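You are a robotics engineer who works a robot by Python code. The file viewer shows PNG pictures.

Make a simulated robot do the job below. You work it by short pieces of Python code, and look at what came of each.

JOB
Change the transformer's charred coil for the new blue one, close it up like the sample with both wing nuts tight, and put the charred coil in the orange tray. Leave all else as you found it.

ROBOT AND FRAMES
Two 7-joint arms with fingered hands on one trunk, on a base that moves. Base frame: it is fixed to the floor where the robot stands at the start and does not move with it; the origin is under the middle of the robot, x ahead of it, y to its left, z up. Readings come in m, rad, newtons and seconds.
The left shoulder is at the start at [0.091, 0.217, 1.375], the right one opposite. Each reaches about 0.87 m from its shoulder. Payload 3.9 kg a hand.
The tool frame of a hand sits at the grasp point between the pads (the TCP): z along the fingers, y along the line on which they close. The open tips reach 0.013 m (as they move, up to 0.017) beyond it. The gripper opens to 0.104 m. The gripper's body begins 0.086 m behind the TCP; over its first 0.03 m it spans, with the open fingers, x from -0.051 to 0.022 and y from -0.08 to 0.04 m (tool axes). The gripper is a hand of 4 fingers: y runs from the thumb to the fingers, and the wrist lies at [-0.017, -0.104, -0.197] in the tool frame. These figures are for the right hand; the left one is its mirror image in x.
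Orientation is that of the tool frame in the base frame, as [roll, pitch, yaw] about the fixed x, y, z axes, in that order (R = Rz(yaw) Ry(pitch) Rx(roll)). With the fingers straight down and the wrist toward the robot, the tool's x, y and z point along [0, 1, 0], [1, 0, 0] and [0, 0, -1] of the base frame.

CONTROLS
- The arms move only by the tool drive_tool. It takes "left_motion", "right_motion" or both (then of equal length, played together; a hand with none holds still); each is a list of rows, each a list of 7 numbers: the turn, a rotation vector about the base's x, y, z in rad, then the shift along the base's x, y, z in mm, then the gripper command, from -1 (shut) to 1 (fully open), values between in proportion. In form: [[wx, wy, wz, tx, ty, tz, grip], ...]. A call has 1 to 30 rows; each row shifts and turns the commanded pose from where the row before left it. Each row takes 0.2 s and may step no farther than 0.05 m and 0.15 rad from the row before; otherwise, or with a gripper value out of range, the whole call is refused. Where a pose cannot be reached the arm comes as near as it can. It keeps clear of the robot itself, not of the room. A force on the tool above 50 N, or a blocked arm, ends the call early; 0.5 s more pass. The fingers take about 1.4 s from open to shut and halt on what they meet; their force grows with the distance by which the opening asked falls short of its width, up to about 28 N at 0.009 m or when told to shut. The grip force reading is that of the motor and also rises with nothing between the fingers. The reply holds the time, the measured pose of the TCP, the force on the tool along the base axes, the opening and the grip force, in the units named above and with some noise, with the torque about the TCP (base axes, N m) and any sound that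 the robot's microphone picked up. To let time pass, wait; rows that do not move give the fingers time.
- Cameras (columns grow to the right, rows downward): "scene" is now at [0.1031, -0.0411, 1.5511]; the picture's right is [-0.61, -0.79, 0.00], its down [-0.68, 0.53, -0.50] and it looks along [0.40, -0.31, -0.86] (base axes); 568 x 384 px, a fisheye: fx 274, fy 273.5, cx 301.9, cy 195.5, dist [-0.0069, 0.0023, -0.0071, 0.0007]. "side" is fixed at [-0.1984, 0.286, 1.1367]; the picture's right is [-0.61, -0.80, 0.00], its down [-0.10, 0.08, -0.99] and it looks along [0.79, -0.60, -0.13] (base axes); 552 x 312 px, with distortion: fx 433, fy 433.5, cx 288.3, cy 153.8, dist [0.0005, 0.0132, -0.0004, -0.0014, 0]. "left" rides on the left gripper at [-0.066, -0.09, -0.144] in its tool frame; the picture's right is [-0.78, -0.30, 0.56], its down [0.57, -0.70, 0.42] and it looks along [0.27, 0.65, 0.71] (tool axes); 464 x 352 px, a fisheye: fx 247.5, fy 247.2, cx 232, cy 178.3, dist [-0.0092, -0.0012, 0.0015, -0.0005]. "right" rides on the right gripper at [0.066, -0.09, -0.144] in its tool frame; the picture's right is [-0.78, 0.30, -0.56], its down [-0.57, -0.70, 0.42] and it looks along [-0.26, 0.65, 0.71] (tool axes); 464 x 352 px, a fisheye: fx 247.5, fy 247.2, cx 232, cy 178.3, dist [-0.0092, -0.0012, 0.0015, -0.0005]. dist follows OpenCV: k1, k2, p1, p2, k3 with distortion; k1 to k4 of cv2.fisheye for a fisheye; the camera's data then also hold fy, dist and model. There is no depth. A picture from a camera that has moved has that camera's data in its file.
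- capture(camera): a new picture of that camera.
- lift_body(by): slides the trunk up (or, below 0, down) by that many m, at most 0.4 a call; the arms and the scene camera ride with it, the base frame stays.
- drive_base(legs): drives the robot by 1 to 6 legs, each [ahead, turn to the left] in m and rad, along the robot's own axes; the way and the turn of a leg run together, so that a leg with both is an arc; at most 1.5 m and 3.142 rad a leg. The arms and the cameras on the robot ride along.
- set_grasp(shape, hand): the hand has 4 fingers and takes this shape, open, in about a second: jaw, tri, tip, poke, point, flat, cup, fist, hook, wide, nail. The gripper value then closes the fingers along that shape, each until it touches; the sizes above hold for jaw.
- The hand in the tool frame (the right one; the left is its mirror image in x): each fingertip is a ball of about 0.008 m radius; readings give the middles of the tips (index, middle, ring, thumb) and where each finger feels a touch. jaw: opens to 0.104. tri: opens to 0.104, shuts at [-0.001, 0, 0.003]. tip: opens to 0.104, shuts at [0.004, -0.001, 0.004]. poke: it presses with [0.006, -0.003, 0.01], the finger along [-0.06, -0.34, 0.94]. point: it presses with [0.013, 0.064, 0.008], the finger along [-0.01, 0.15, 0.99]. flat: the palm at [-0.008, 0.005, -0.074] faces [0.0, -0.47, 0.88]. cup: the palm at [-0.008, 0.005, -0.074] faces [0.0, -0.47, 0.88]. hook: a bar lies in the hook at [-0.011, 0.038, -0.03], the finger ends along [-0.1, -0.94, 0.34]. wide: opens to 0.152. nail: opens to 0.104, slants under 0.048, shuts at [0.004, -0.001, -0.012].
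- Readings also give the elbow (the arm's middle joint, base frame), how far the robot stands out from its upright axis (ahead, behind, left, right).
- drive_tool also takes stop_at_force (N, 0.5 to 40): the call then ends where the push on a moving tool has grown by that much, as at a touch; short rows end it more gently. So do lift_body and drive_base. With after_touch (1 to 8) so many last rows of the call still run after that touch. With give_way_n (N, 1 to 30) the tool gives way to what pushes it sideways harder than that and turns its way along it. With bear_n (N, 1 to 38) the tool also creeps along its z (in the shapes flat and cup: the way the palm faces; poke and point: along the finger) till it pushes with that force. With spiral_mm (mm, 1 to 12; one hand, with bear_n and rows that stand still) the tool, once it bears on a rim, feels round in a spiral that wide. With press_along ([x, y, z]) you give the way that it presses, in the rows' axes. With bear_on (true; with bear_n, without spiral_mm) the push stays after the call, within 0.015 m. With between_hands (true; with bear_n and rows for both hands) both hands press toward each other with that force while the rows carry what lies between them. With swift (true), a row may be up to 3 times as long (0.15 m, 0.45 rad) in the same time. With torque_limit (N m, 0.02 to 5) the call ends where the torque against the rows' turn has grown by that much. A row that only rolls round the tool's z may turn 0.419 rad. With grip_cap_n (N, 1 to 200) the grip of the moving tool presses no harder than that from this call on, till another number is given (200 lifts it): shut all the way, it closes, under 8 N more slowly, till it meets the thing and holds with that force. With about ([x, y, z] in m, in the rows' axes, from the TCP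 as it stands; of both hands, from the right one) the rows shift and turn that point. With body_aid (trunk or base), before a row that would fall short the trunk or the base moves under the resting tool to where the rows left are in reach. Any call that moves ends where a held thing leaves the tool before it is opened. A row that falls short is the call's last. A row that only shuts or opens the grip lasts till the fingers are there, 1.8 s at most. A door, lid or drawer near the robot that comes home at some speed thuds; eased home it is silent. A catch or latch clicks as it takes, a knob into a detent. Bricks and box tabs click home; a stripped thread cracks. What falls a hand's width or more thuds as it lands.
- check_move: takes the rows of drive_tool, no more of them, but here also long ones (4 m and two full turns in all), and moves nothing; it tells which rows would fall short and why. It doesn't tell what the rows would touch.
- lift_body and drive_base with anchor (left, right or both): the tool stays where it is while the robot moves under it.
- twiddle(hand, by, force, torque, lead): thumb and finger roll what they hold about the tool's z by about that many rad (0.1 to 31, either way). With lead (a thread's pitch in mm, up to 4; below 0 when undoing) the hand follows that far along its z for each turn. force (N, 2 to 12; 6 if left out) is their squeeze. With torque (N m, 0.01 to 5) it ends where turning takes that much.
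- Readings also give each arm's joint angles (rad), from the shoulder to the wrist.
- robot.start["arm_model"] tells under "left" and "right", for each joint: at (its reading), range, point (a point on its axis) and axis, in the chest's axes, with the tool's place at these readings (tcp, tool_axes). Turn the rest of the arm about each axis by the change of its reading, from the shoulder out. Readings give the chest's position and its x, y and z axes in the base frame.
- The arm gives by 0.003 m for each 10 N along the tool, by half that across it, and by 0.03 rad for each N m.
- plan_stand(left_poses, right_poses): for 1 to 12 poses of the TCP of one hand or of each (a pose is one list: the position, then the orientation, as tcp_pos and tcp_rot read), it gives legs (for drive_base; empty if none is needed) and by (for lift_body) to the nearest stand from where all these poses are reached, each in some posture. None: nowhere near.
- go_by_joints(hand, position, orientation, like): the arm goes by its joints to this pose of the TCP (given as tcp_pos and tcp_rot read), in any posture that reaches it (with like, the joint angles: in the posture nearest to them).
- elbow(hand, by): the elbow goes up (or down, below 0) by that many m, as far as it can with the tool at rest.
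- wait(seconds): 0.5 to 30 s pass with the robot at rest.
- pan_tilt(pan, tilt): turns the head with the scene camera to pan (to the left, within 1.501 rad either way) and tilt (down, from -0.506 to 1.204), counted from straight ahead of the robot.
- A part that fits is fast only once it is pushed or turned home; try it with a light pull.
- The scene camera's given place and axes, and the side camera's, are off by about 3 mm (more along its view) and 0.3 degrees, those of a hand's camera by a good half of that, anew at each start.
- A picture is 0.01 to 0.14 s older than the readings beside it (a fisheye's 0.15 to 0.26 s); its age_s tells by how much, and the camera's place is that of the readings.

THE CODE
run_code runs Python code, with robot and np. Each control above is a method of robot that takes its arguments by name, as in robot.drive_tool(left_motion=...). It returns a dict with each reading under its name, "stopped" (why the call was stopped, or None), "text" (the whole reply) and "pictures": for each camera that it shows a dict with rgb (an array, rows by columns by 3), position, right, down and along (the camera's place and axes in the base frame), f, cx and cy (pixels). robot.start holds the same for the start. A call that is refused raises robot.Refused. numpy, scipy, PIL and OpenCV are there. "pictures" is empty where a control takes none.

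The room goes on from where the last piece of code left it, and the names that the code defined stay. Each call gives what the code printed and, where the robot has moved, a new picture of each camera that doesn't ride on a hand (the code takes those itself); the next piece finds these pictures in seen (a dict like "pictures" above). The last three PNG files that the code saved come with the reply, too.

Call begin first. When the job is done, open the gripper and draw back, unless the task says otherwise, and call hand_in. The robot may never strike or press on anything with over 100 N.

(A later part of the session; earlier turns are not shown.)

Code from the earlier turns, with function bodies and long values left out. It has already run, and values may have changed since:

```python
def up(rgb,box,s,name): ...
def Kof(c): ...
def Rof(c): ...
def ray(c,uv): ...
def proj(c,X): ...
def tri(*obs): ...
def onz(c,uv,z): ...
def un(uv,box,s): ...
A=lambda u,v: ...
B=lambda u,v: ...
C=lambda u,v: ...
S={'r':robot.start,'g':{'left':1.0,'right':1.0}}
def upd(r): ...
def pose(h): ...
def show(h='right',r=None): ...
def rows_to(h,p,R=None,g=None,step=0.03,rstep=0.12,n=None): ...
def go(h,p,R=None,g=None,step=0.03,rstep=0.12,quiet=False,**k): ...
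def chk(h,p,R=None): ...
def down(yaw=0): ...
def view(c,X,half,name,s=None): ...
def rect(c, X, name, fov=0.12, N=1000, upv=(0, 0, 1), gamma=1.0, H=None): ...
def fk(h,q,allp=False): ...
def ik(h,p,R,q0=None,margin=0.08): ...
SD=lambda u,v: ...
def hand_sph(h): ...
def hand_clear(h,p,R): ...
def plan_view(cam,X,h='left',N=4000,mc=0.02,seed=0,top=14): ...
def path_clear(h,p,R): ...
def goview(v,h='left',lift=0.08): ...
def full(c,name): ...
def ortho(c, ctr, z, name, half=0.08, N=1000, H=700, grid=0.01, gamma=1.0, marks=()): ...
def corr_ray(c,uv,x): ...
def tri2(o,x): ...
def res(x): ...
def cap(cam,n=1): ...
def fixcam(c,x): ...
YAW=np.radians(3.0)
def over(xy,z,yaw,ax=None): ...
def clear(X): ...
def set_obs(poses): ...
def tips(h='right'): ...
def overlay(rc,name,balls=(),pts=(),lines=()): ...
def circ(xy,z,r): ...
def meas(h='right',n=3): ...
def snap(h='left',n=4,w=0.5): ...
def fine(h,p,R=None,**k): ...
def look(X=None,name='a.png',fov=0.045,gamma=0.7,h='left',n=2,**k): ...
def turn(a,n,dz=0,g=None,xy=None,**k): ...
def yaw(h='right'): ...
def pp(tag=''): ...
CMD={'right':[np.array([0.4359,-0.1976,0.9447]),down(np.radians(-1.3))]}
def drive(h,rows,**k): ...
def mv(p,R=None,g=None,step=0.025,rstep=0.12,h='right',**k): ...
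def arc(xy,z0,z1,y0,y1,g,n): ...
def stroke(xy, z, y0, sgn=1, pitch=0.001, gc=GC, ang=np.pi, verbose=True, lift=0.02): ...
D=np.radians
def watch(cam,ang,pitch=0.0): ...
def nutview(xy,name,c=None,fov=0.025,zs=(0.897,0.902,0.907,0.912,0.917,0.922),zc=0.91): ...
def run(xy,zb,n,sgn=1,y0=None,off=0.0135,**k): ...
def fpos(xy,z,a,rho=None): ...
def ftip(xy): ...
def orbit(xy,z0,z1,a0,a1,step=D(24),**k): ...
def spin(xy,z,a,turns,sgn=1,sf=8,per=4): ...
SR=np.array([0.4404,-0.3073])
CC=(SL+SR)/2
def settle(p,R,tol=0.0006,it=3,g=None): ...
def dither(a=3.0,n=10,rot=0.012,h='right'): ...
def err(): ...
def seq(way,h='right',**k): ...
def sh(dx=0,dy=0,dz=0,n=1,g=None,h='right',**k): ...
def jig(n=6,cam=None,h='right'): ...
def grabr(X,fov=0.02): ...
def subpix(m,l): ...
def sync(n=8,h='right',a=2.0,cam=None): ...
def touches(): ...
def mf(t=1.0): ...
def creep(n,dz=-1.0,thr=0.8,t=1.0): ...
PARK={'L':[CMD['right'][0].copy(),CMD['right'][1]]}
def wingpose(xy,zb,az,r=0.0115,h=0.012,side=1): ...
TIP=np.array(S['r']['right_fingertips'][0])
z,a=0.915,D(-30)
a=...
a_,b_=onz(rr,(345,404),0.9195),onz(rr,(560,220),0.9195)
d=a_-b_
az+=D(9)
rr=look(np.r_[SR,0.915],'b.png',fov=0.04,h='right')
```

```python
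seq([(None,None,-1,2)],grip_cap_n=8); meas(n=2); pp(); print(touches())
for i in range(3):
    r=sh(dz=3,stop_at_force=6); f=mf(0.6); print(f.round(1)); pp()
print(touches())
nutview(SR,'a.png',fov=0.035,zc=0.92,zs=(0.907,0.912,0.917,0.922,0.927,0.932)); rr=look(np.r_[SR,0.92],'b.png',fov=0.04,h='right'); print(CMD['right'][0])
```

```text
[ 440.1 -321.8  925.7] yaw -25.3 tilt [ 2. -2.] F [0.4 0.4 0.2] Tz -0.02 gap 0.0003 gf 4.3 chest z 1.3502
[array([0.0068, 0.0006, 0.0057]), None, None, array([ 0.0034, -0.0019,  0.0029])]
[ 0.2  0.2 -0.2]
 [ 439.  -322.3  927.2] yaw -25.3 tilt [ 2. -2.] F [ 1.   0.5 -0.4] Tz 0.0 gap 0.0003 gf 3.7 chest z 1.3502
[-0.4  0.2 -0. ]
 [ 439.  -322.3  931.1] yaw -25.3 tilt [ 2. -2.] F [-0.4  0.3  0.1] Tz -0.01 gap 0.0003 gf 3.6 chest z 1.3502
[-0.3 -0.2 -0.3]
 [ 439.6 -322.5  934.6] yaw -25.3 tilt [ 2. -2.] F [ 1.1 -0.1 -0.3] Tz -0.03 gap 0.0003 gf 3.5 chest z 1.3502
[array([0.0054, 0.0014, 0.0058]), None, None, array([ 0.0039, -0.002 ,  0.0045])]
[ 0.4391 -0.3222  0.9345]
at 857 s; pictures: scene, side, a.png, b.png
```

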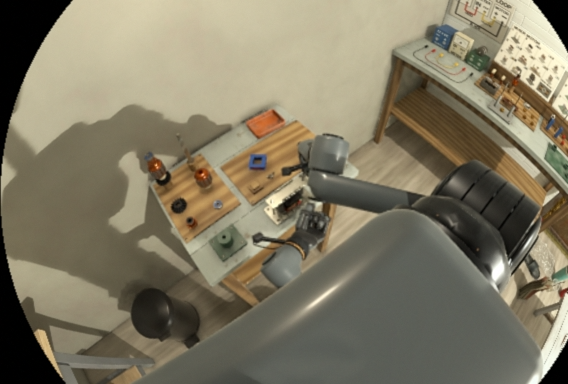

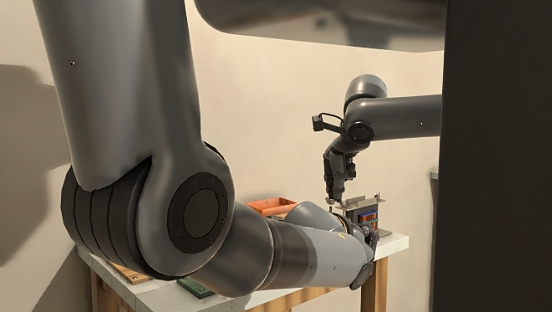

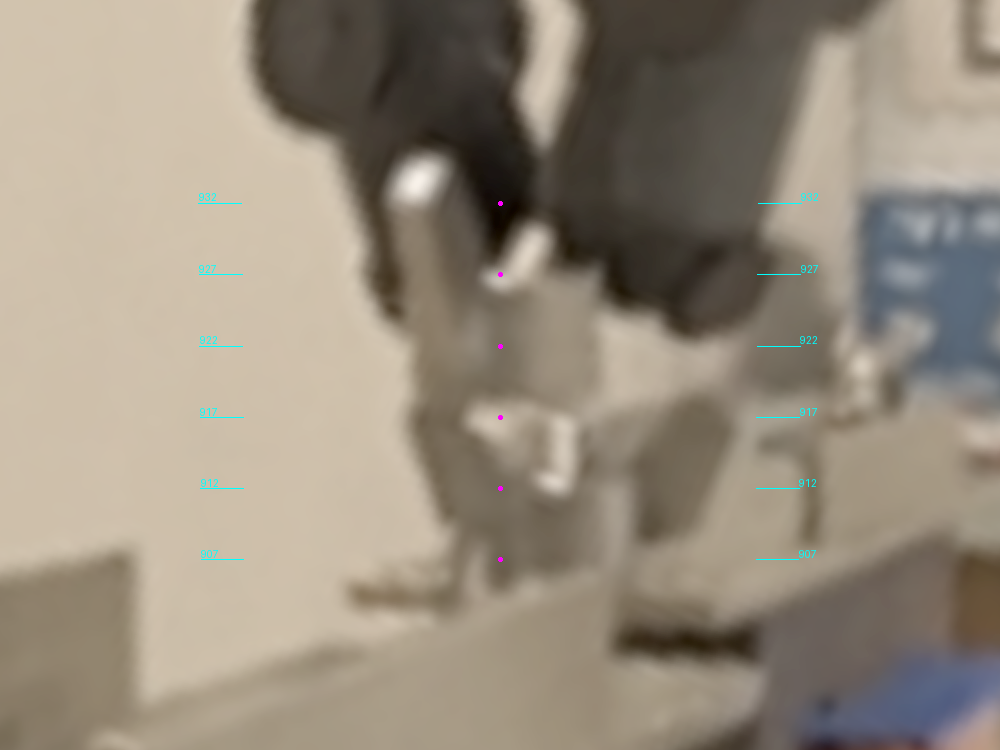

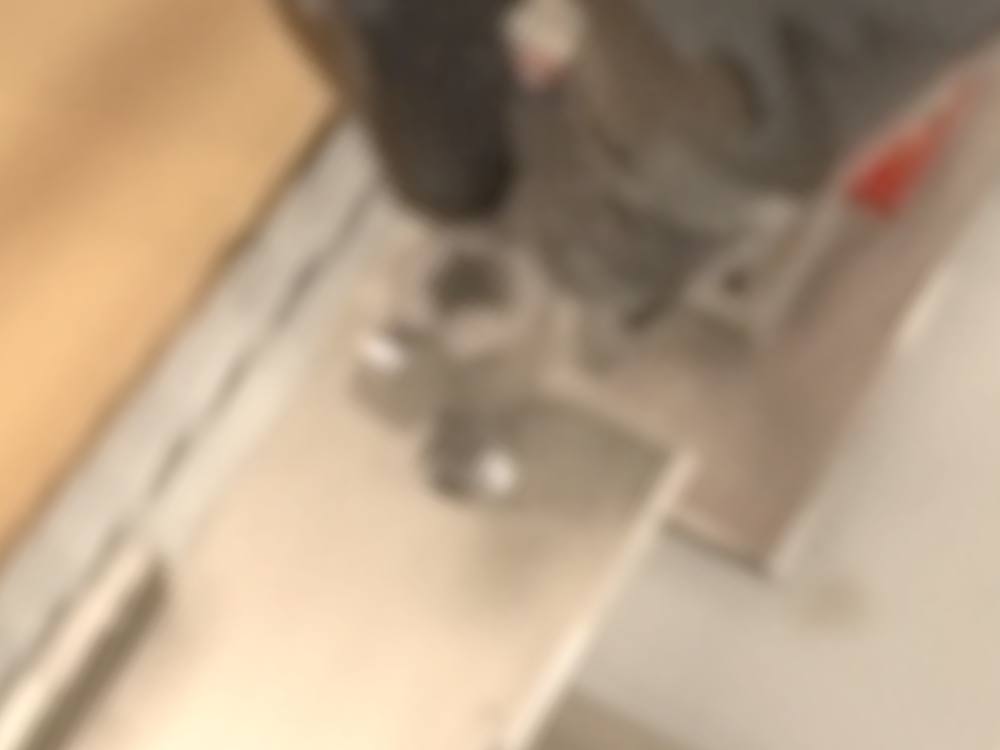

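```python
sh(dz=35,n=4); PR=np.array([0.645,-0.462]); azR=az
mv(*wingpose(PR,0.955,azR,side=-1),step=0.015); mv(*wingpose(PR,0.86,azR,side=-1),step=0.012); print(sync(6)); print(touches())
mv(*wingpose(PR,0.835,azR,side=-1),step=0.005,stop_at_force=4)
print(creep(8,thr=0.5)); print(touches())
rr=look(np.r_[PR,0.84],'a.png',fov=0.05,h='right')
```

```text
(array([ 0.37,  0.2 , -0.02]), array([0.75, 0.51, 0.5 ]), array([-1.6, -1.7,  3. ]))
[array([0.004 , 0.0009, 0.0033]), None, None, array([ 0.0028, -0.0018,  0.0036])]
  cmd z 849.5 meas 850.5 [-0.13 -0.1  -0.09]
  cmd z 848.5 meas 847.2 [0.06 0.17 0.26]
  cmd z 847.5 meas 847.7 [-0.1   0.09 -0.02]
  cmd z 846.5 meas 847.1 [ 0.13  0.27 -0.1 ]
  cmd z 845.5 meas 846.5 [ 0.13 -0.34 -0.16]
  cmd z 844.5 meas 846.1 [-0.05  0.11  0.2 ]
  cmd z 843.5 meas 844.4 [ 0.   -0.32  1.68]
True
[array([0.007 , 0.0008, 0.0044]), None, None, array([ 0.0037, -0.0015,  0.0033])]
at 885 s; pictures: scene, side, a.png
```

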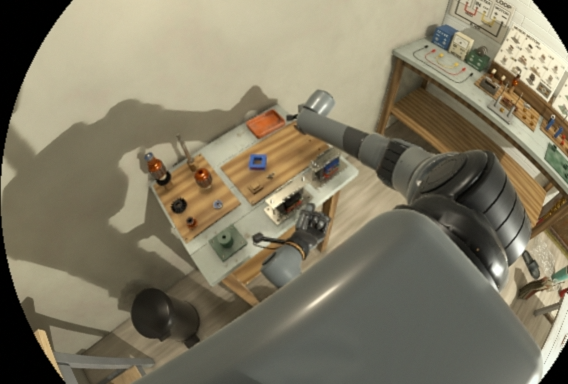

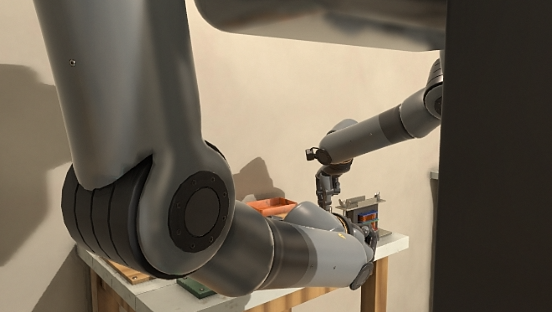

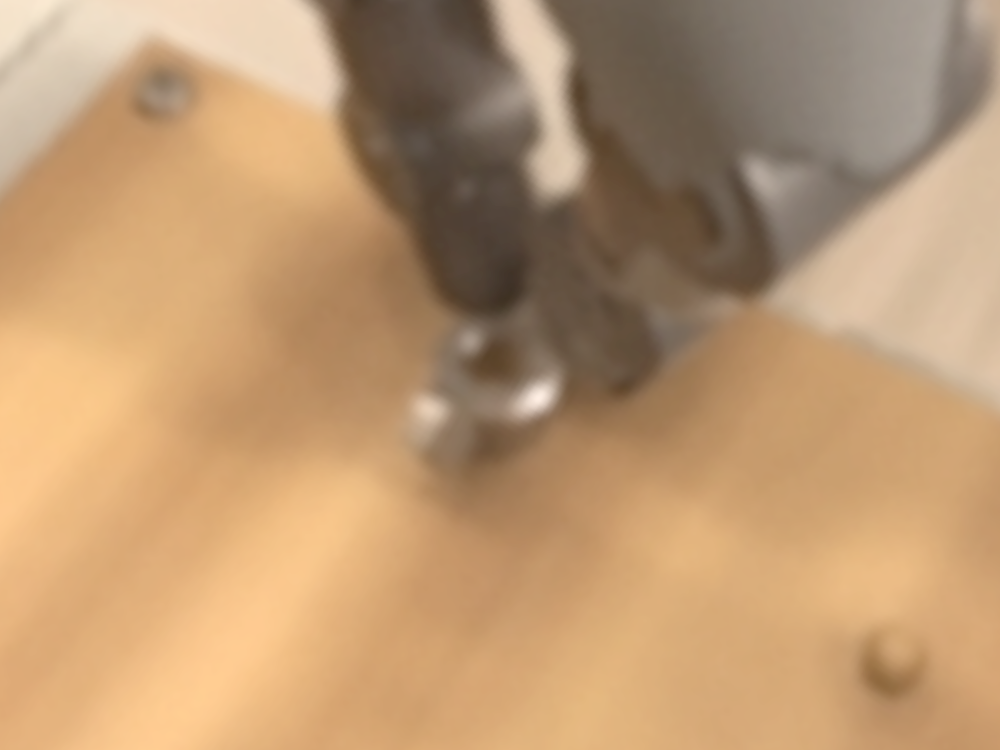

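```python
sh(dz=1); PARK['R']=[CMD['right'][0].copy(),CMD['right'][1]]
seq([(None,None,-0.9,1)]); seq([(None,None,-0.7,1)]); sh(dz=25,n=4); sh(dz=50,dy=-20,n=4)
rr=look(np.r_[PR,0.84],'a.png',fov=0.05,h='right')
sh(dz=60,n=3)
r=upd(robot.set_grasp(shape='tri',hand='right')); S['g']['right']=1
AXP=np.array([-0.0008,0,0])
GW=0.0
mv(*over(CC,0.98,YAW,AXP),g=GW); mv(*over(CC,0.945,YAW,AXP)); print(sync(8)); mv(*over(CC,0.945,YAW,AXP))
seq([(*over(CC,0.908,YAW,AXP),GW,8)],stop_at_force=4); meas(n=2); pp(); print(tips())
c=snap(); rect(c,np.r_[CC,0.895],'b.png',0.07,gamma=0.7); rr=look(np.r_[CC,0.9],'c.png',fov=0.08,h='right')
```

```text
(array([ 0.45, -0.81, -0.66]), array([0.6 , 0.5 , 0.73]), array([ 2.8,  2.7, -4. ]))
 [ 437.8 -251.4  908.9] yaw 3.2 tilt [ 4. -4.] F [-0.5 -0.   0.2] Tz -0.015 gap 0.0528 gf 0.0 chest z 1.3492
[[ 0.4712 -0.239   0.9051]
 [ 0.4721 -0.2606  0.9046]
 [ 0.433  -0.2811  0.9631]
 [ 0.4028 -0.2532  0.9064]]
at 915 s; pictures: scene, side, a.png, b.png, c.png
```

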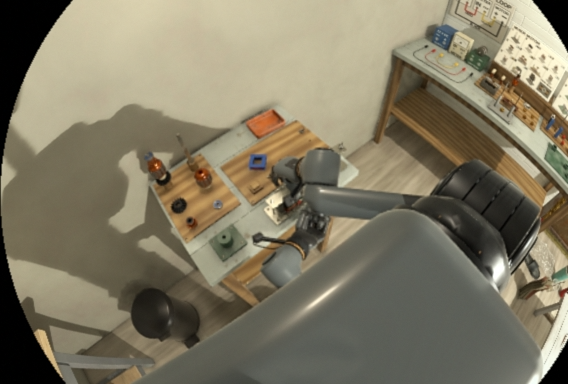

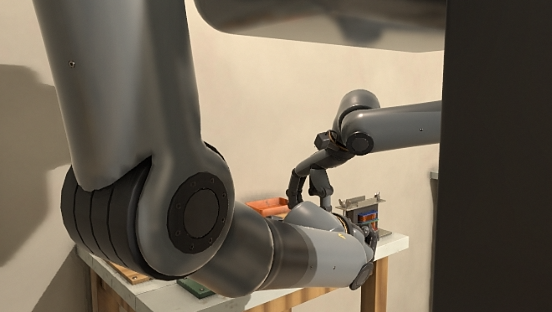

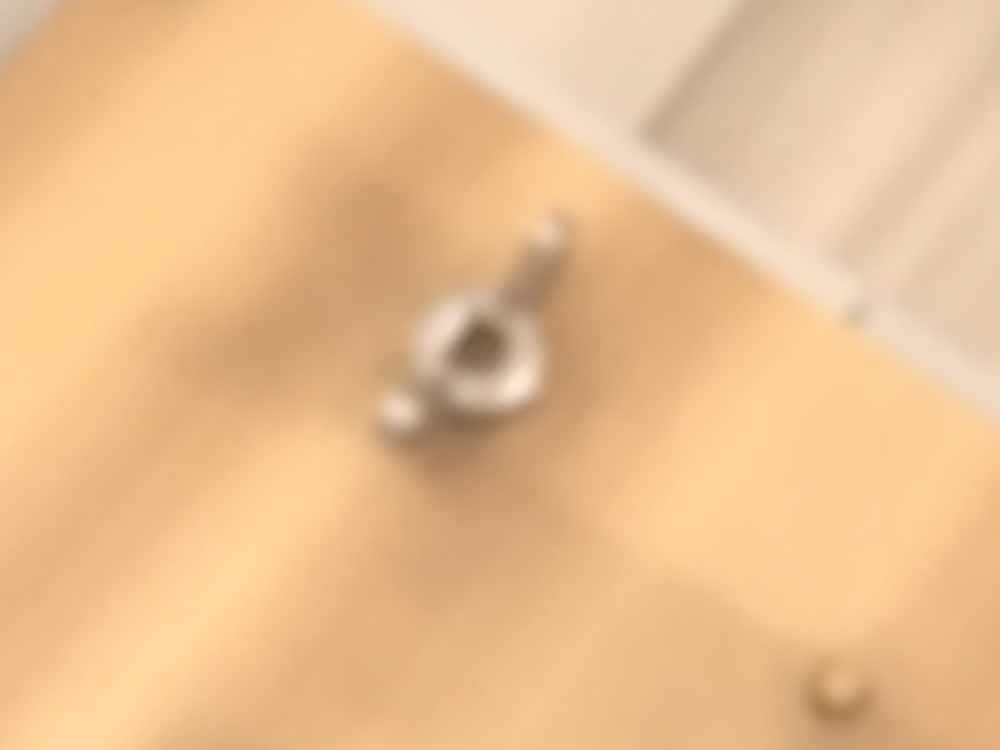

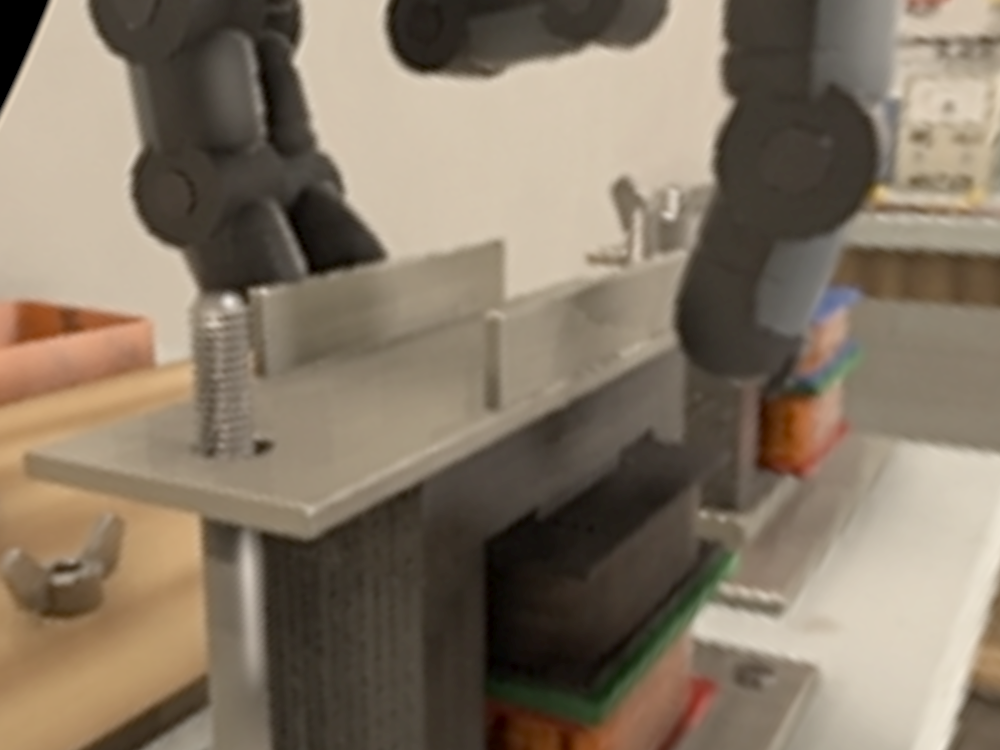

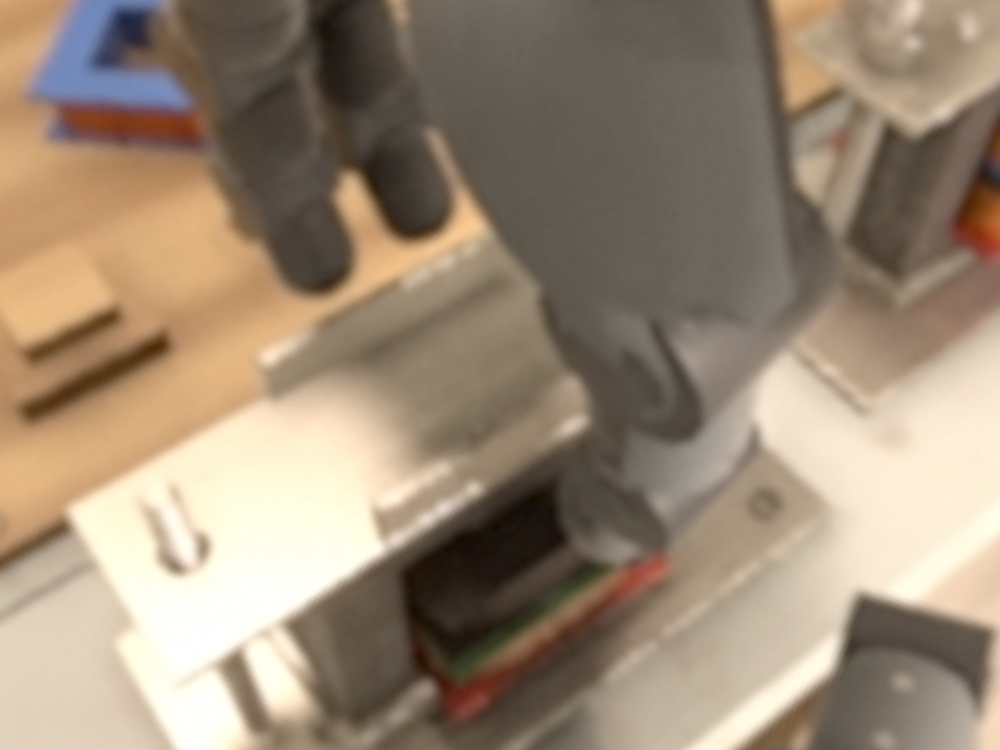

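```python
cref=c
sh(dz=-1)
seq([(None,None,-0.3,1)]); seq([(None,None,-1,1)],grip_cap_n=12); meas(n=2); pp(); print(touches()); print(tips())
GCL=[CMD['right'][0].copy(),CMD['right'][1]]
for i in range(4):
    r=sh(dz=3,stop_at_force=8); f=mf(0.6); print(f.round(1),end=''); pp()
print(touches())
c=snap(); rect(c,np.r_[CC,0.895],'b.png',0.07,gamma=0.7)
```

```text
[ 437.  -250.8  908.1] yaw 3.2 tilt [ 4. -4.] F [0.6 0.4 0.9] Tz 0.02 gap 0.0298 gf 11.6 chest z 1.3492
[array([0.0099, 0.0179, 0.0042]), array([-0.0115,  0.0181,  0.0027]), None, array([ 0.    , -0.0176,  0.0038])]
[[ 0.4593 -0.2407  0.9043]
 [ 0.4602 -0.2605  0.9044]
 [ 0.4326 -0.2807  0.972 ]
 [ 0.4142 -0.2527  0.9056]]
[ 0.5  0.1 -0.9] [ 436.9 -251.1  910.6] yaw 3.2 tilt [ 4. -4.] F [ 0.1 -0.3 -1.3] Tz 0.02 gap 0.0298 gf 11.9 chest z 1.3492
[ 0.2  0.1 -0.9] [ 437.5 -251.1  913.2] yaw 3.2 tilt [ 4. -4.] F [ 0.2 -0.6 -1.3] Tz 0.02 gap 0.0298 gf 11.4 chest z 1.3492
[ 1.5 -0.1 -0.8] [ 438.  -250.2  915.7] yaw 3.2 tilt [ 4. -4.] F [ 1.6  0.2 -0.4] Tz -0.04 gap 0.0298 gf 12.1 chest z 1.3492
[ 1.4 -0.5 -1. ] [ 437.  -249.9  919.7] yaw 3.2 tilt [ 4. -4.] F [ 1.   0.5 -0.4] Tz 0.01 gap 0.0298 gf 11.6 chest z 1.3492
[array([0.0095, 0.0175, 0.0036]), array([-0.0116,  0.0183,  0.0031]), None, array([ 0.    , -0.0168,  0.003 ])]
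at 926 s; pictures: scene, side, b.png
```

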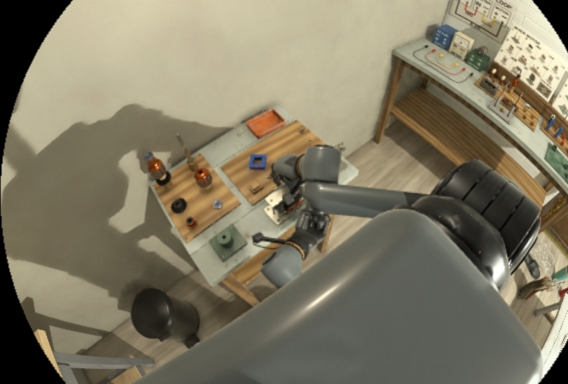

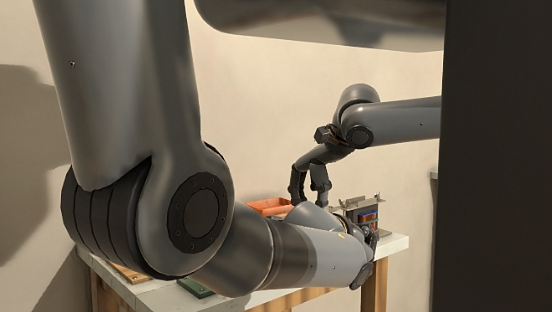

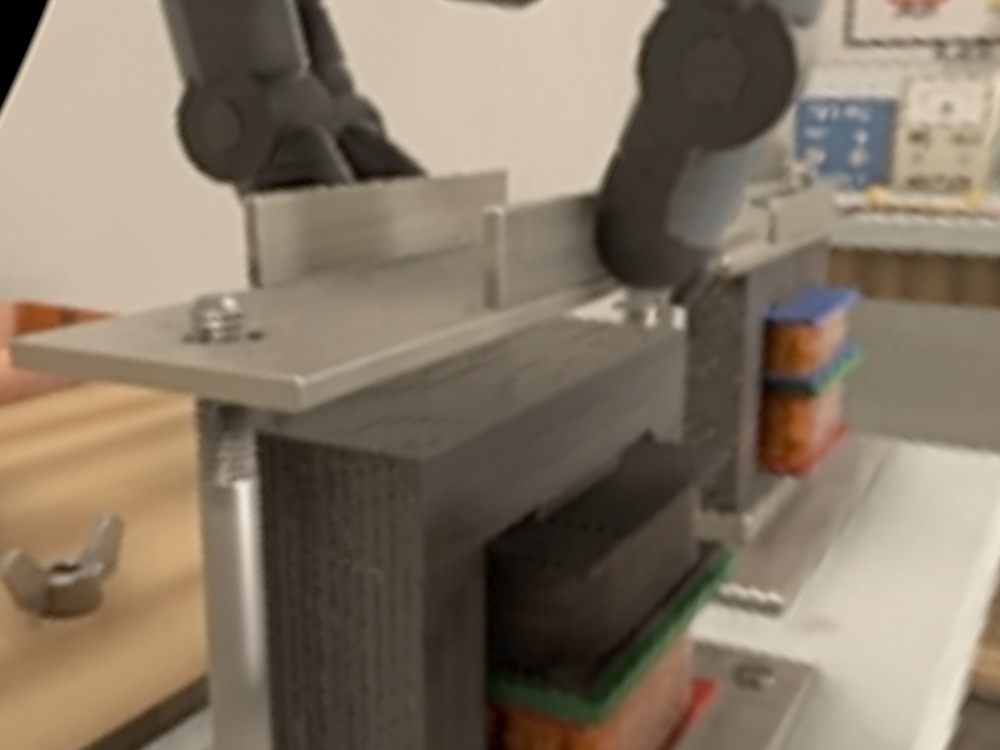

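```python
sh(dz=11,n=5,stop_at_force=8); print(mf(0.6)); HCL=[CMD['right'][0].copy(),CMD['right'][1]]
cCL=snap(); rCL=rect(cCL,np.r_[CC,0.91],'a.png',0.07,gamma=0.7); cCLr=snap('right'); rect(cCLr,np.r_[CC,0.91],'b.png',0.08,gamma=0.7)
sh(dz=35,n=4)
PC=np.array([0.562,-0.372]); dPC=np.r_[PC-CC,0]
mv(CMD['right'][0]+dPC,step=0.015); pp(); print(touches())
mv(GCL[0]+dPC+[0,0,-0.064+0.006],step=0.01,stop_at_force=4); pp()
print(creep(10,thr=1.6)); print(touches())
rr=look(np.r_[PC,0.84],'c.png',fov=0.1,h='right')
```

```text
[-0.25  0.21 -0.45]
 [ 562.3 -370.8  964.2] yaw 3.3 tilt [ 2. -2.] F [ 0.3 -0.3 -0.9] Tz -0.01 gap 0.0285 gf 12.1 chest z 1.3492
[array([0.0099, 0.0166, 0.0039]), array([-0.0107,  0.0172,  0.0032]), None, array([-0.0005, -0.0177,  0.0026])]
 [ 561.8 -371.3  849.8] yaw 3.2 tilt [ 4. -4.] F [ 0.   0.4 -1.9] Tz -0.01 gap 0.0285 gf 11.6 chest z 1.3489
  cmd z 848.0 meas 849.8 [-0.37 -0.13 -0.18]
  cmd z 847.0 meas 848.2 [ 0.05 -0.11 -0.06]
  cmd z 846.0 meas 845.5 [-0.08 -0.12 -0.05]
  cmd z 845.0 meas 843.9 [-0.04 -0.31 -0.01]
  cmd z 844.0 meas 843.5 [-0.27  0.04 -0.01]
  cmd z 843.0 meas 843.1 [-0.4  -0.03 -0.08]
  cmd z 842.0 meas 841.7 [-0.26 -0.28 -0.09]
  cmd z 841.0 meas 840.5 [ 0.03 -0.03 -0.35]
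  cmd z 840.0 meas 840.2 [-0.22 -0.41  2.74]
True
[array([0.009 , 0.0177, 0.005 ]), array([-0.0112,  0.0173,  0.0023]), None, array([ 0.    , -0.0189,  0.0035])]
at 958 s; pictures: scene, side, a.png, b.png, c.png
```

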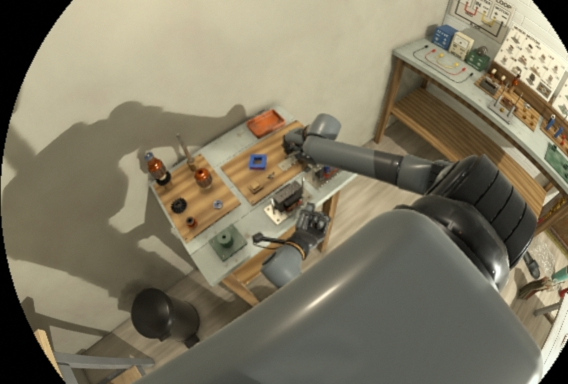

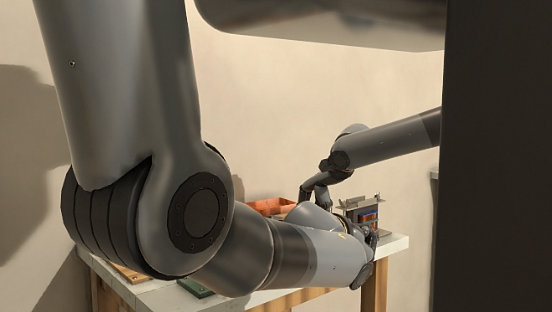

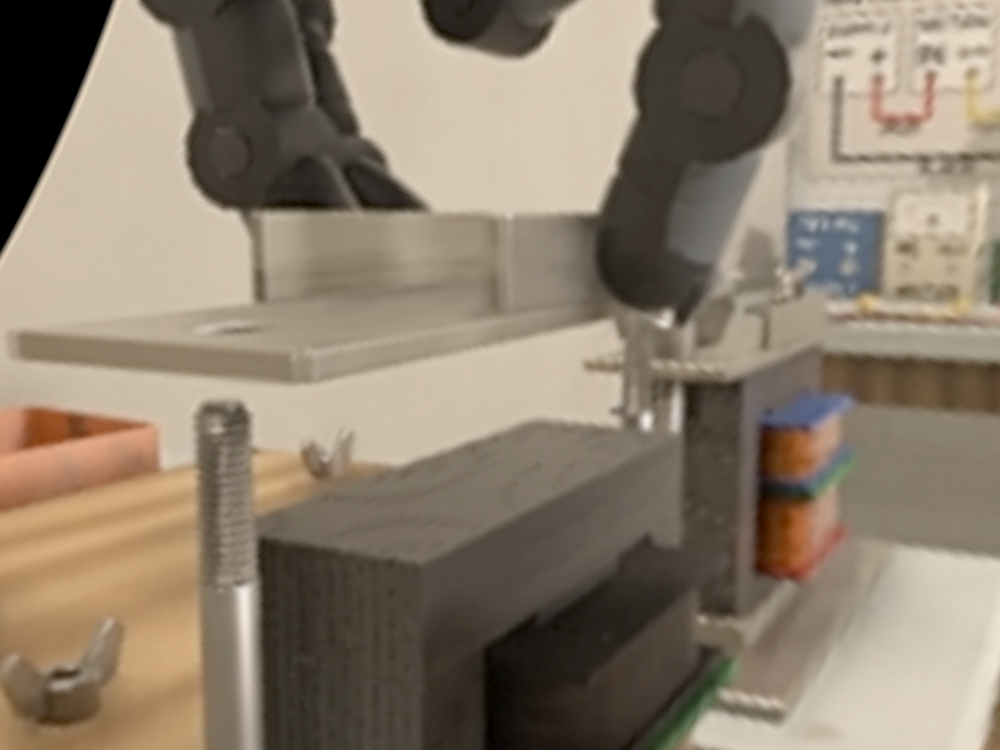

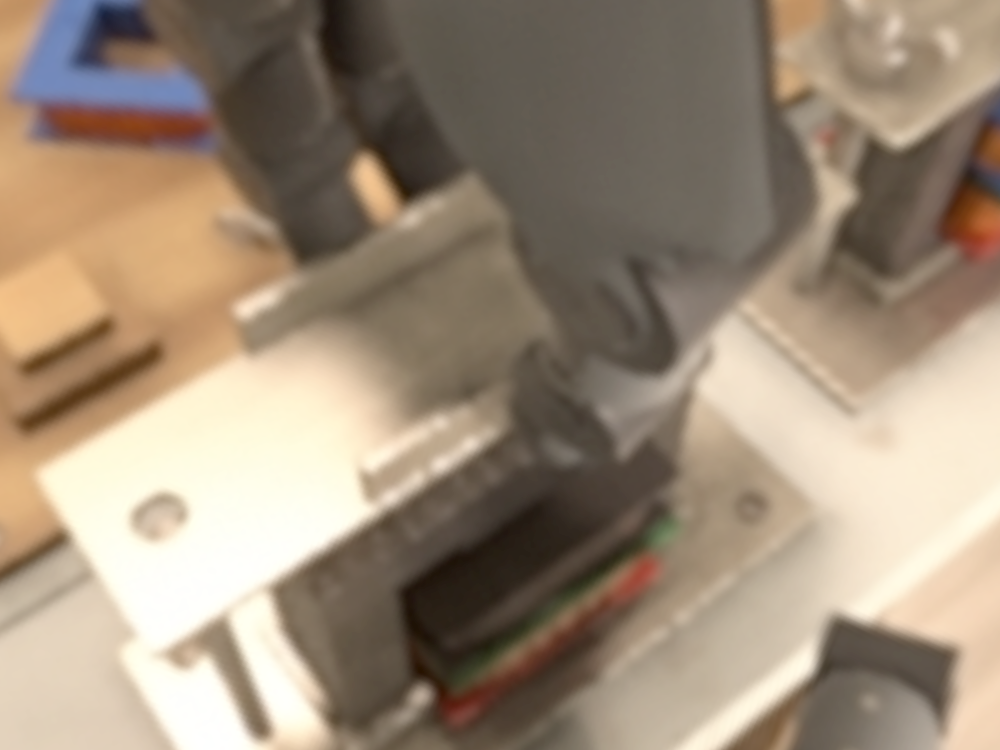

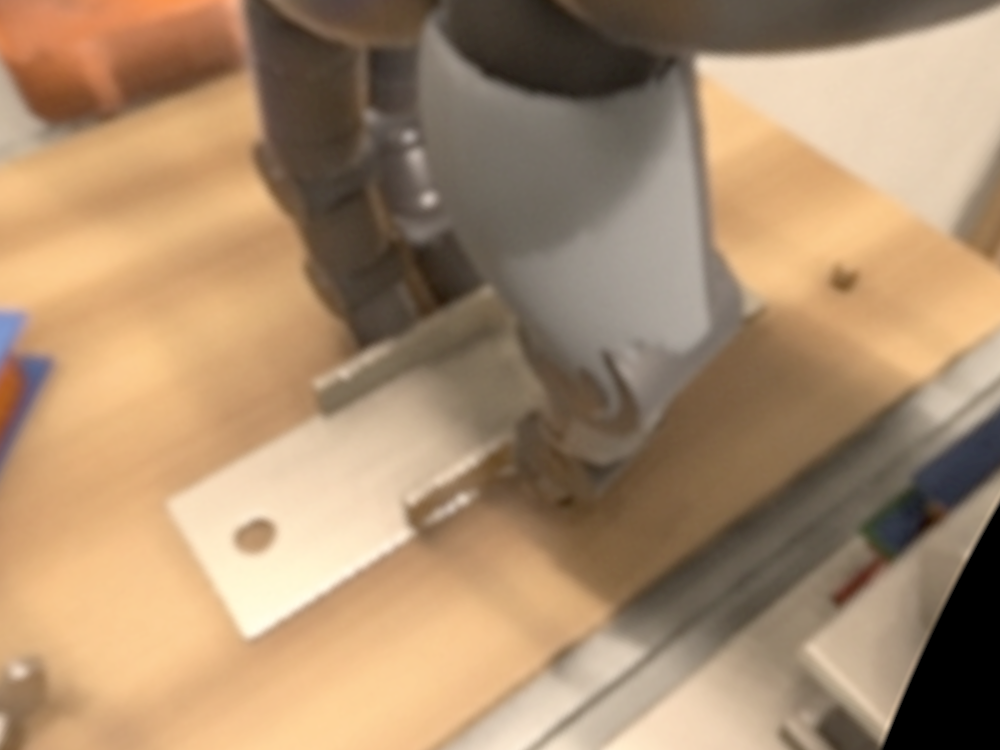

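```python
sh(dz=0.5); PARK['C']=[CMD['right'][0].copy(),CMD['right'][1]]; print(PARK['C'][0]-GCL[0])
seq([(None,None,-0.3,1)]); seq([(None,None,-0.05,1)]); sh(dz=30,n=4); sh(dz=80,n=4)
for z in (0.894,0.895,0.896):
    print(z,[(onz(rCL,uv,z)*1000).round(1)[:2] for uv in [(258,536),(422,565),(683,432),(530,420)]])
mv(*over(CC,0.95,YAW,AXP),g=-0.1); mv(*over(CC,0.935,YAW,AXP)); print(sync(8)); mv(*over(CC,0.935,YAW,AXP))
cY0=snap(); cY0r=snap('right'); ortho(cY0r,CC,0.8945,'a.png')
seq([(*over(CC,0.8945,YAW,AXP),-0.1,9)],stop_at_force=4); meas(n=2); pp(); print(tips())
c=snap(); rect(c,np.r_[CC,0.885],'b.png',0.07,gamma=0.7)
```

```text
[ 0.1247 -0.12   -0.0665]
   STOP: stopped in row 2 (right hand): the held thing left the tool; the commanded pose is now the measured one
0.894 [array([ 449.3, -215.6]), array([ 425.9, -216.5]), array([ 430.5, -303.1]), array([ 459.4, -299.1])]
0.895 [array([ 446.9, -213. ]), array([ 424.1, -214. ]), array([ 428.6, -298.3]), array([ 456.7, -294.5])]
0.896 [array([ 444.5, -210.5]), array([ 422.2, -211.4]), array([ 426.6, -293.5]), array([ 454.1, -289.8])]
(array([-0.43,  0.5 ,  0.11]), array([0.62, 0.37, 0.45]), array([-0.2,  0.1,  3. ]))
 [ 437.5 -252.   894.2] yaw 2.6 tilt [-0.  1.] F [-0.2  0.2 -0.4] Tz 0.02 gap 0.0458 gf 0.1 chest z 1.3485
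[[ 0.4674 -0.24    0.8904]
 [ 0.4689 -0.261   0.8901]
 [ 0.4315 -0.2823  0.9485]
 [ 0.4053 -0.2529  0.8911]]
at 985 s; pictures: scene, side, a.png, b.png
```

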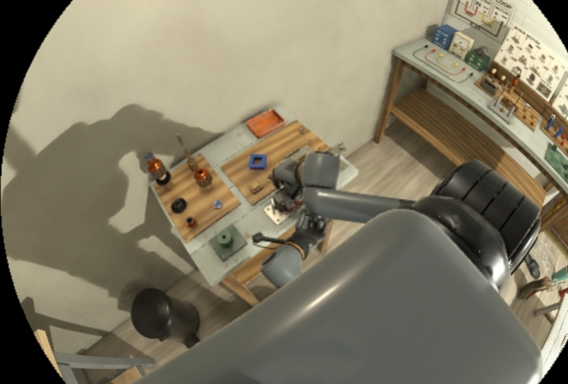

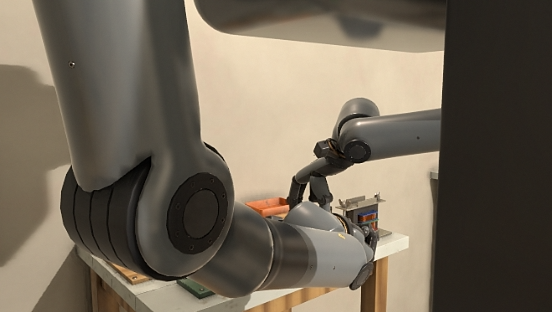

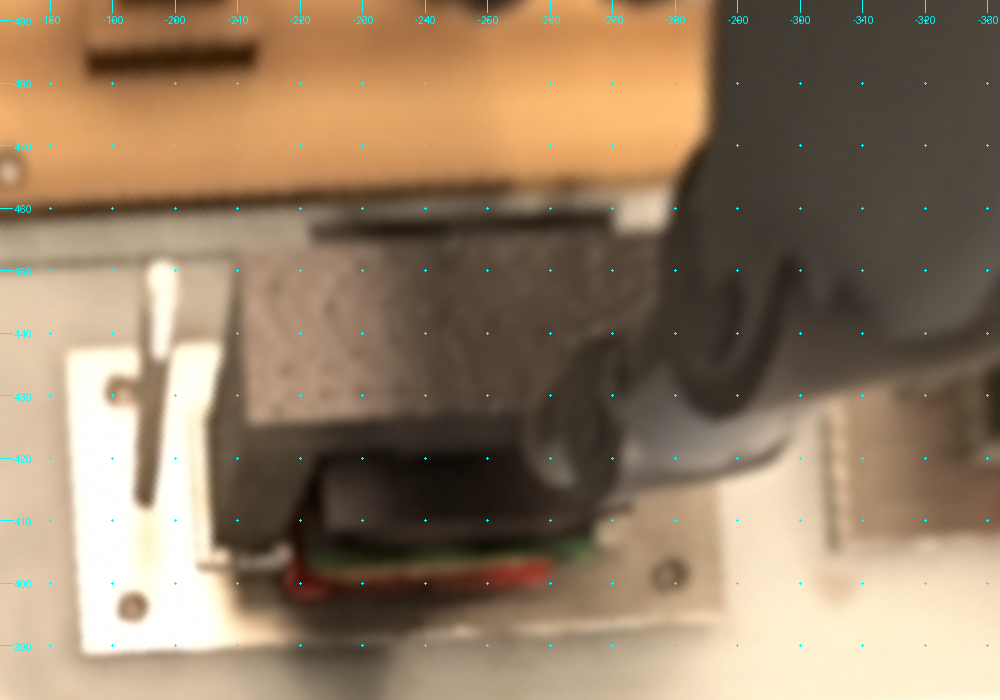

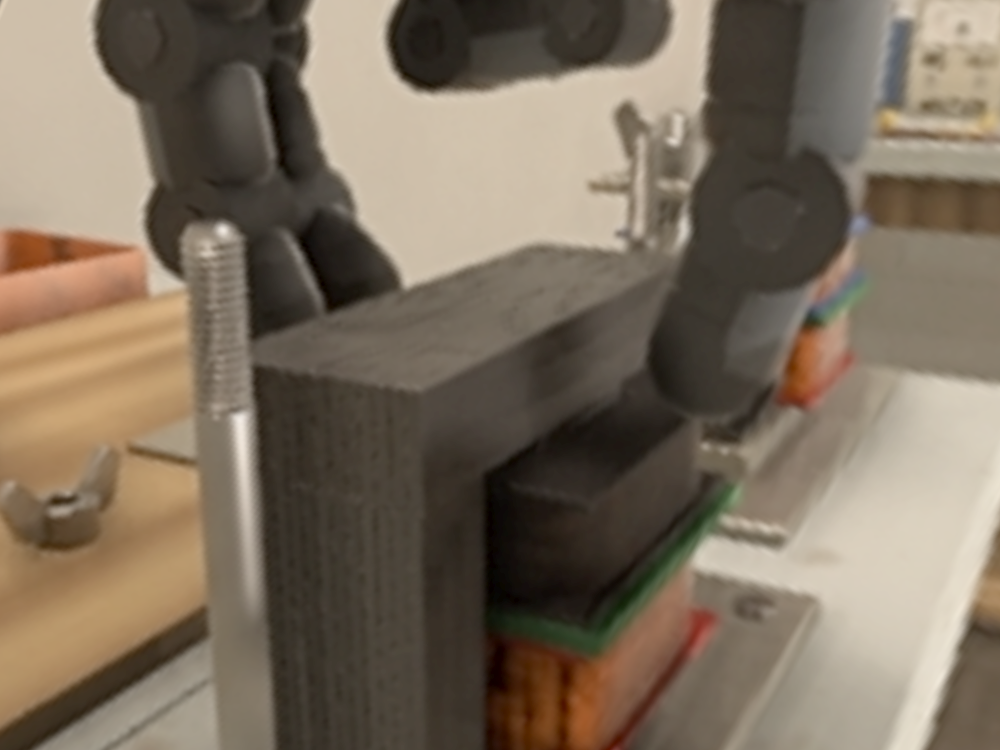

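```python
seq([(None,None,-0.4,1)]); seq([(None,None,-1,1)],grip_cap_n=14); meas(n=2); pp(); print(touches()); print(tips())
GY=[CMD['right'][0].copy(),CMD['right'][1]]
cY1=snap(); rect(cY1,np.r_[CC,0.885],'a.png',0.07,gamma=0.7)
for i in range(3):
    r=sh(dz=2.5,stop_at_force=10); f=mf(0.6); print(f.round(1),end=''); pp()
print(touches())
cY2=snap(); rect(cY2,np.r_[CC,0.885],'b.png',0.07,gamma=0.7); cY2r=snap('right'); rect(cY2r,np.r_[CC,0.885],'c.png',0.07,gamma=0.6)
```

```text
[ 437.1 -251.7  894. ] yaw 2.6 tilt [1. 1.] F [ 0.5 -0.5  0.8] Tz 0.025 gap 0.0237 gf 14.2 chest z 1.3485
[array([0.0098, 0.0133, 0.0034]), array([-0.0108,  0.0143,  0.0044]), None, array([-0.0004, -0.0137,  0.0031])]
[[ 0.4556 -0.2411  0.8908]
 [ 0.4574 -0.2611  0.8896]
 [ 0.4324 -0.2816  0.9554]
 [ 0.4178 -0.2529  0.8911]]
[ 0.4  0.2 -2. ] [ 438.1 -250.8  895.1] yaw 2.6 tilt [-1.  1.] F [ 0.7 -0.2 -2.2] Tz 0.0 gap 0.0236 gf 13.9 chest z 1.3484
[-0.2  0.1 -2.7] [ 438.6 -252.4  898.6] yaw 2.6 tilt [-1.  1.] F [-0.2 -0.2 -2.6] Tz -0.03 gap 0.0236 gf 14.0 chest z 1.3484
[ 0.1 -0.1 -2.6] [ 437.5 -251.   901.3] yaw 2.6 tilt [-1.  1.] F [ 0.5 -0.7 -2.9] Tz 0.03 gap 0.0236 gf 14.1 chest z 1.3484
[array([0.0094, 0.0144, 0.0039]), array([-0.0118,  0.015 ,  0.0037]), None, array([-0.0002, -0.0131,  0.0033])]
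at 999 s; pictures: scene, side, a.png, b.png, c.png
```

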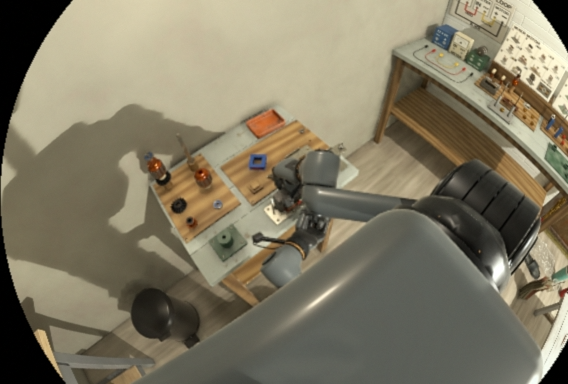

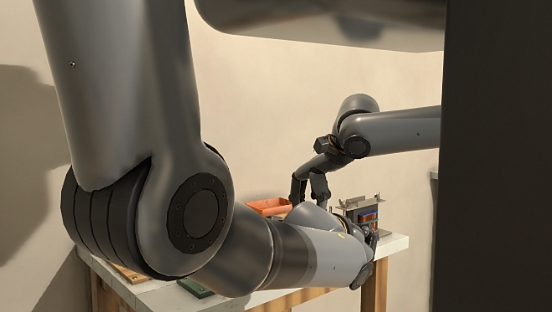

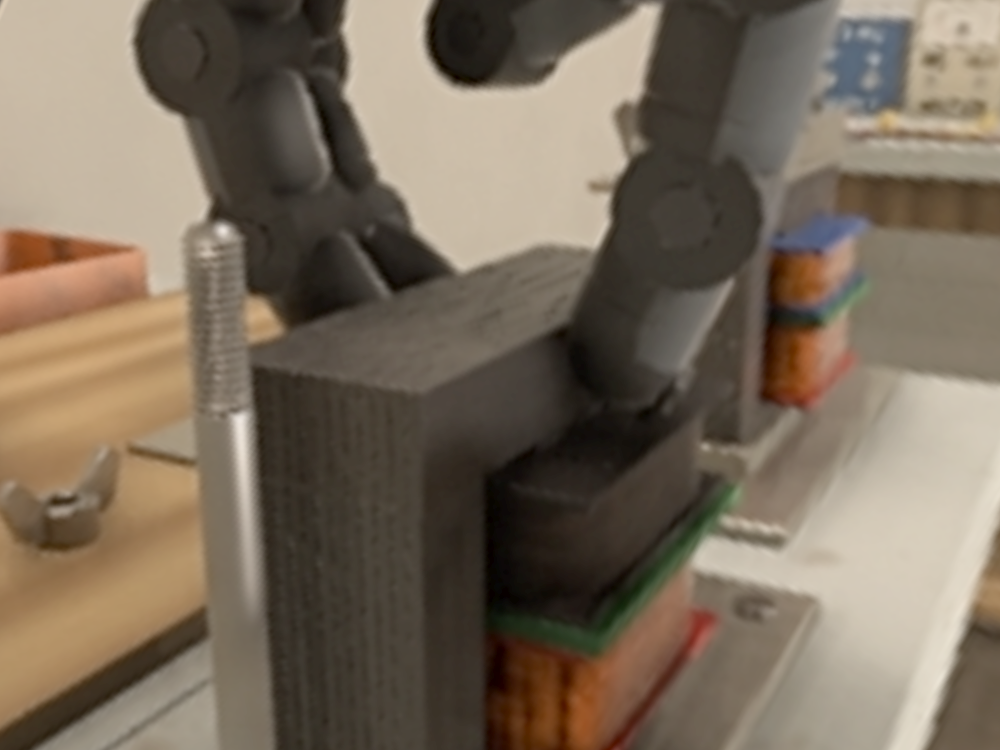

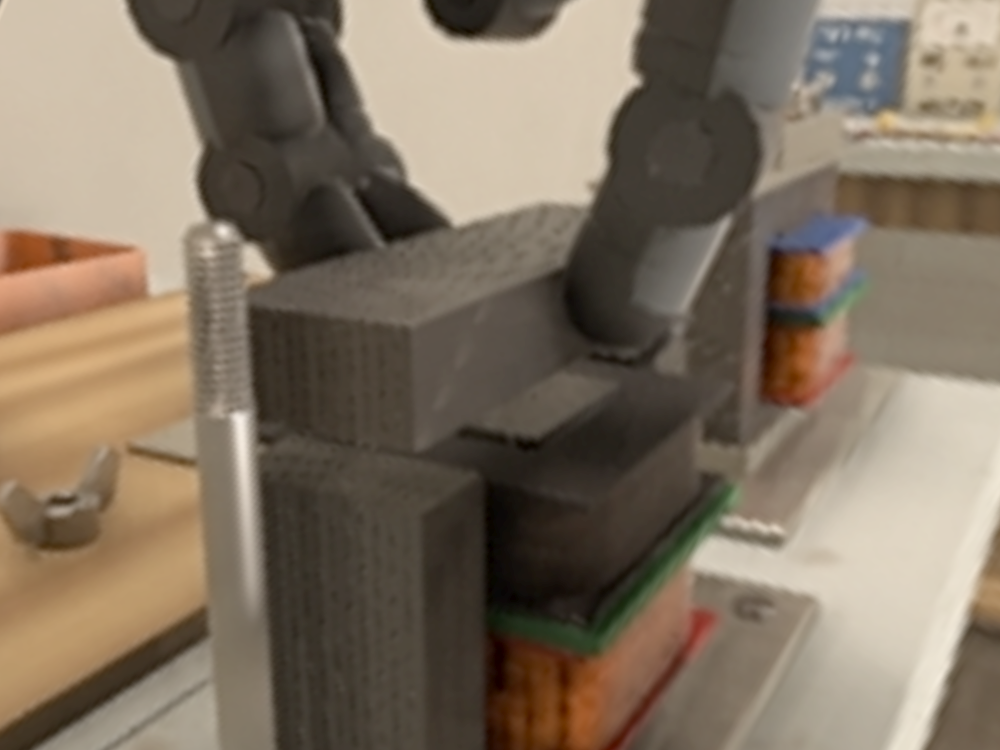

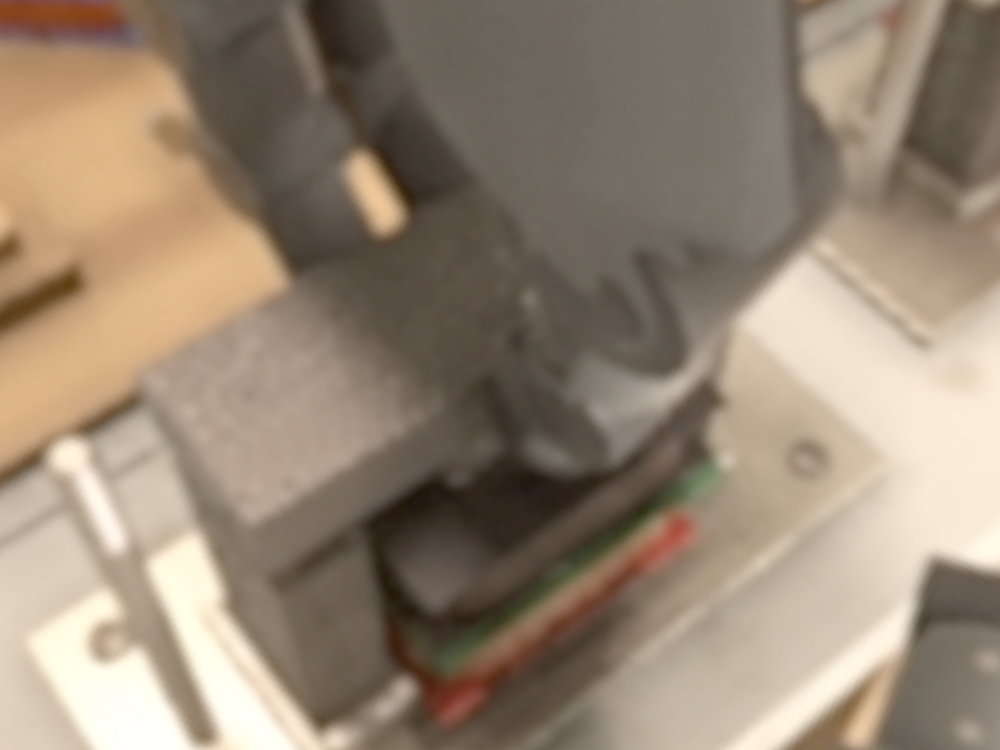

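```python
sh(dz=60,n=6); PY=np.array([0.648,-0.372]); dPY=np.r_[PY-CC,0]
mv(CMD['right'][0]+dPY,step=0.015); pp(); print(touches())
rr=look(np.r_[0.6,-0.38,0.84],'a.png',fov=0.13,h='right')
mv(GY[0]+dPY+[0,0,-0.052+0.005],step=0.01,stop_at_force=5); pp()
print(creep(10,thr=2.4)); print(touches())
rr=look(np.r_[PY,0.84],'c.png',fov=0.1,h='right')
```

```text
[ 647.8 -371.   961. ] yaw 2.6 tilt [-1.  1.] F [-0.1 -0.8 -2.8] Tz 0.02 gap 0.0231 gf 14.4 chest z 1.3492
[array([0.0097, 0.013 , 0.0036]), array([-0.0109,  0.0124,  0.0045]), None, array([ 0.    , -0.0155,  0.0026])]
 [ 649.2 -371.5  847.9] yaw 2.5 tilt [-1. -0.] F [ 0.3  0.7 -1.8] Tz 0.0 gap 0.0231 gf 13.9 chest z 1.3492
  cmd z 846.5 meas 846.7 [0.23 0.1  0.16]
  cmd z 845.5 meas 846.5 [-0.25  0.12  0.21]
  cmd z 844.5 meas 843.4 [ 0.04  0.33 -0.04]
  cmd z 843.5 meas 842.9 [ 0.01  0.11 -0.03]
  cmd z 842.5 meas 843.8 [0.22 0.3  0.32]
  cmd z 841.5 meas 843.5 [ 0.27 -0.09  2.17]
  cmd z 840.5 meas 841.9 [ 0.09 -0.04  4.23]
True
[array([0.0091, 0.0128, 0.0035]), array([-0.0111,  0.0127,  0.0047]), None, array([-0.0002, -0.0154,  0.0029])]
at 1024 s; pictures: scene, side, a.png, c.png
```

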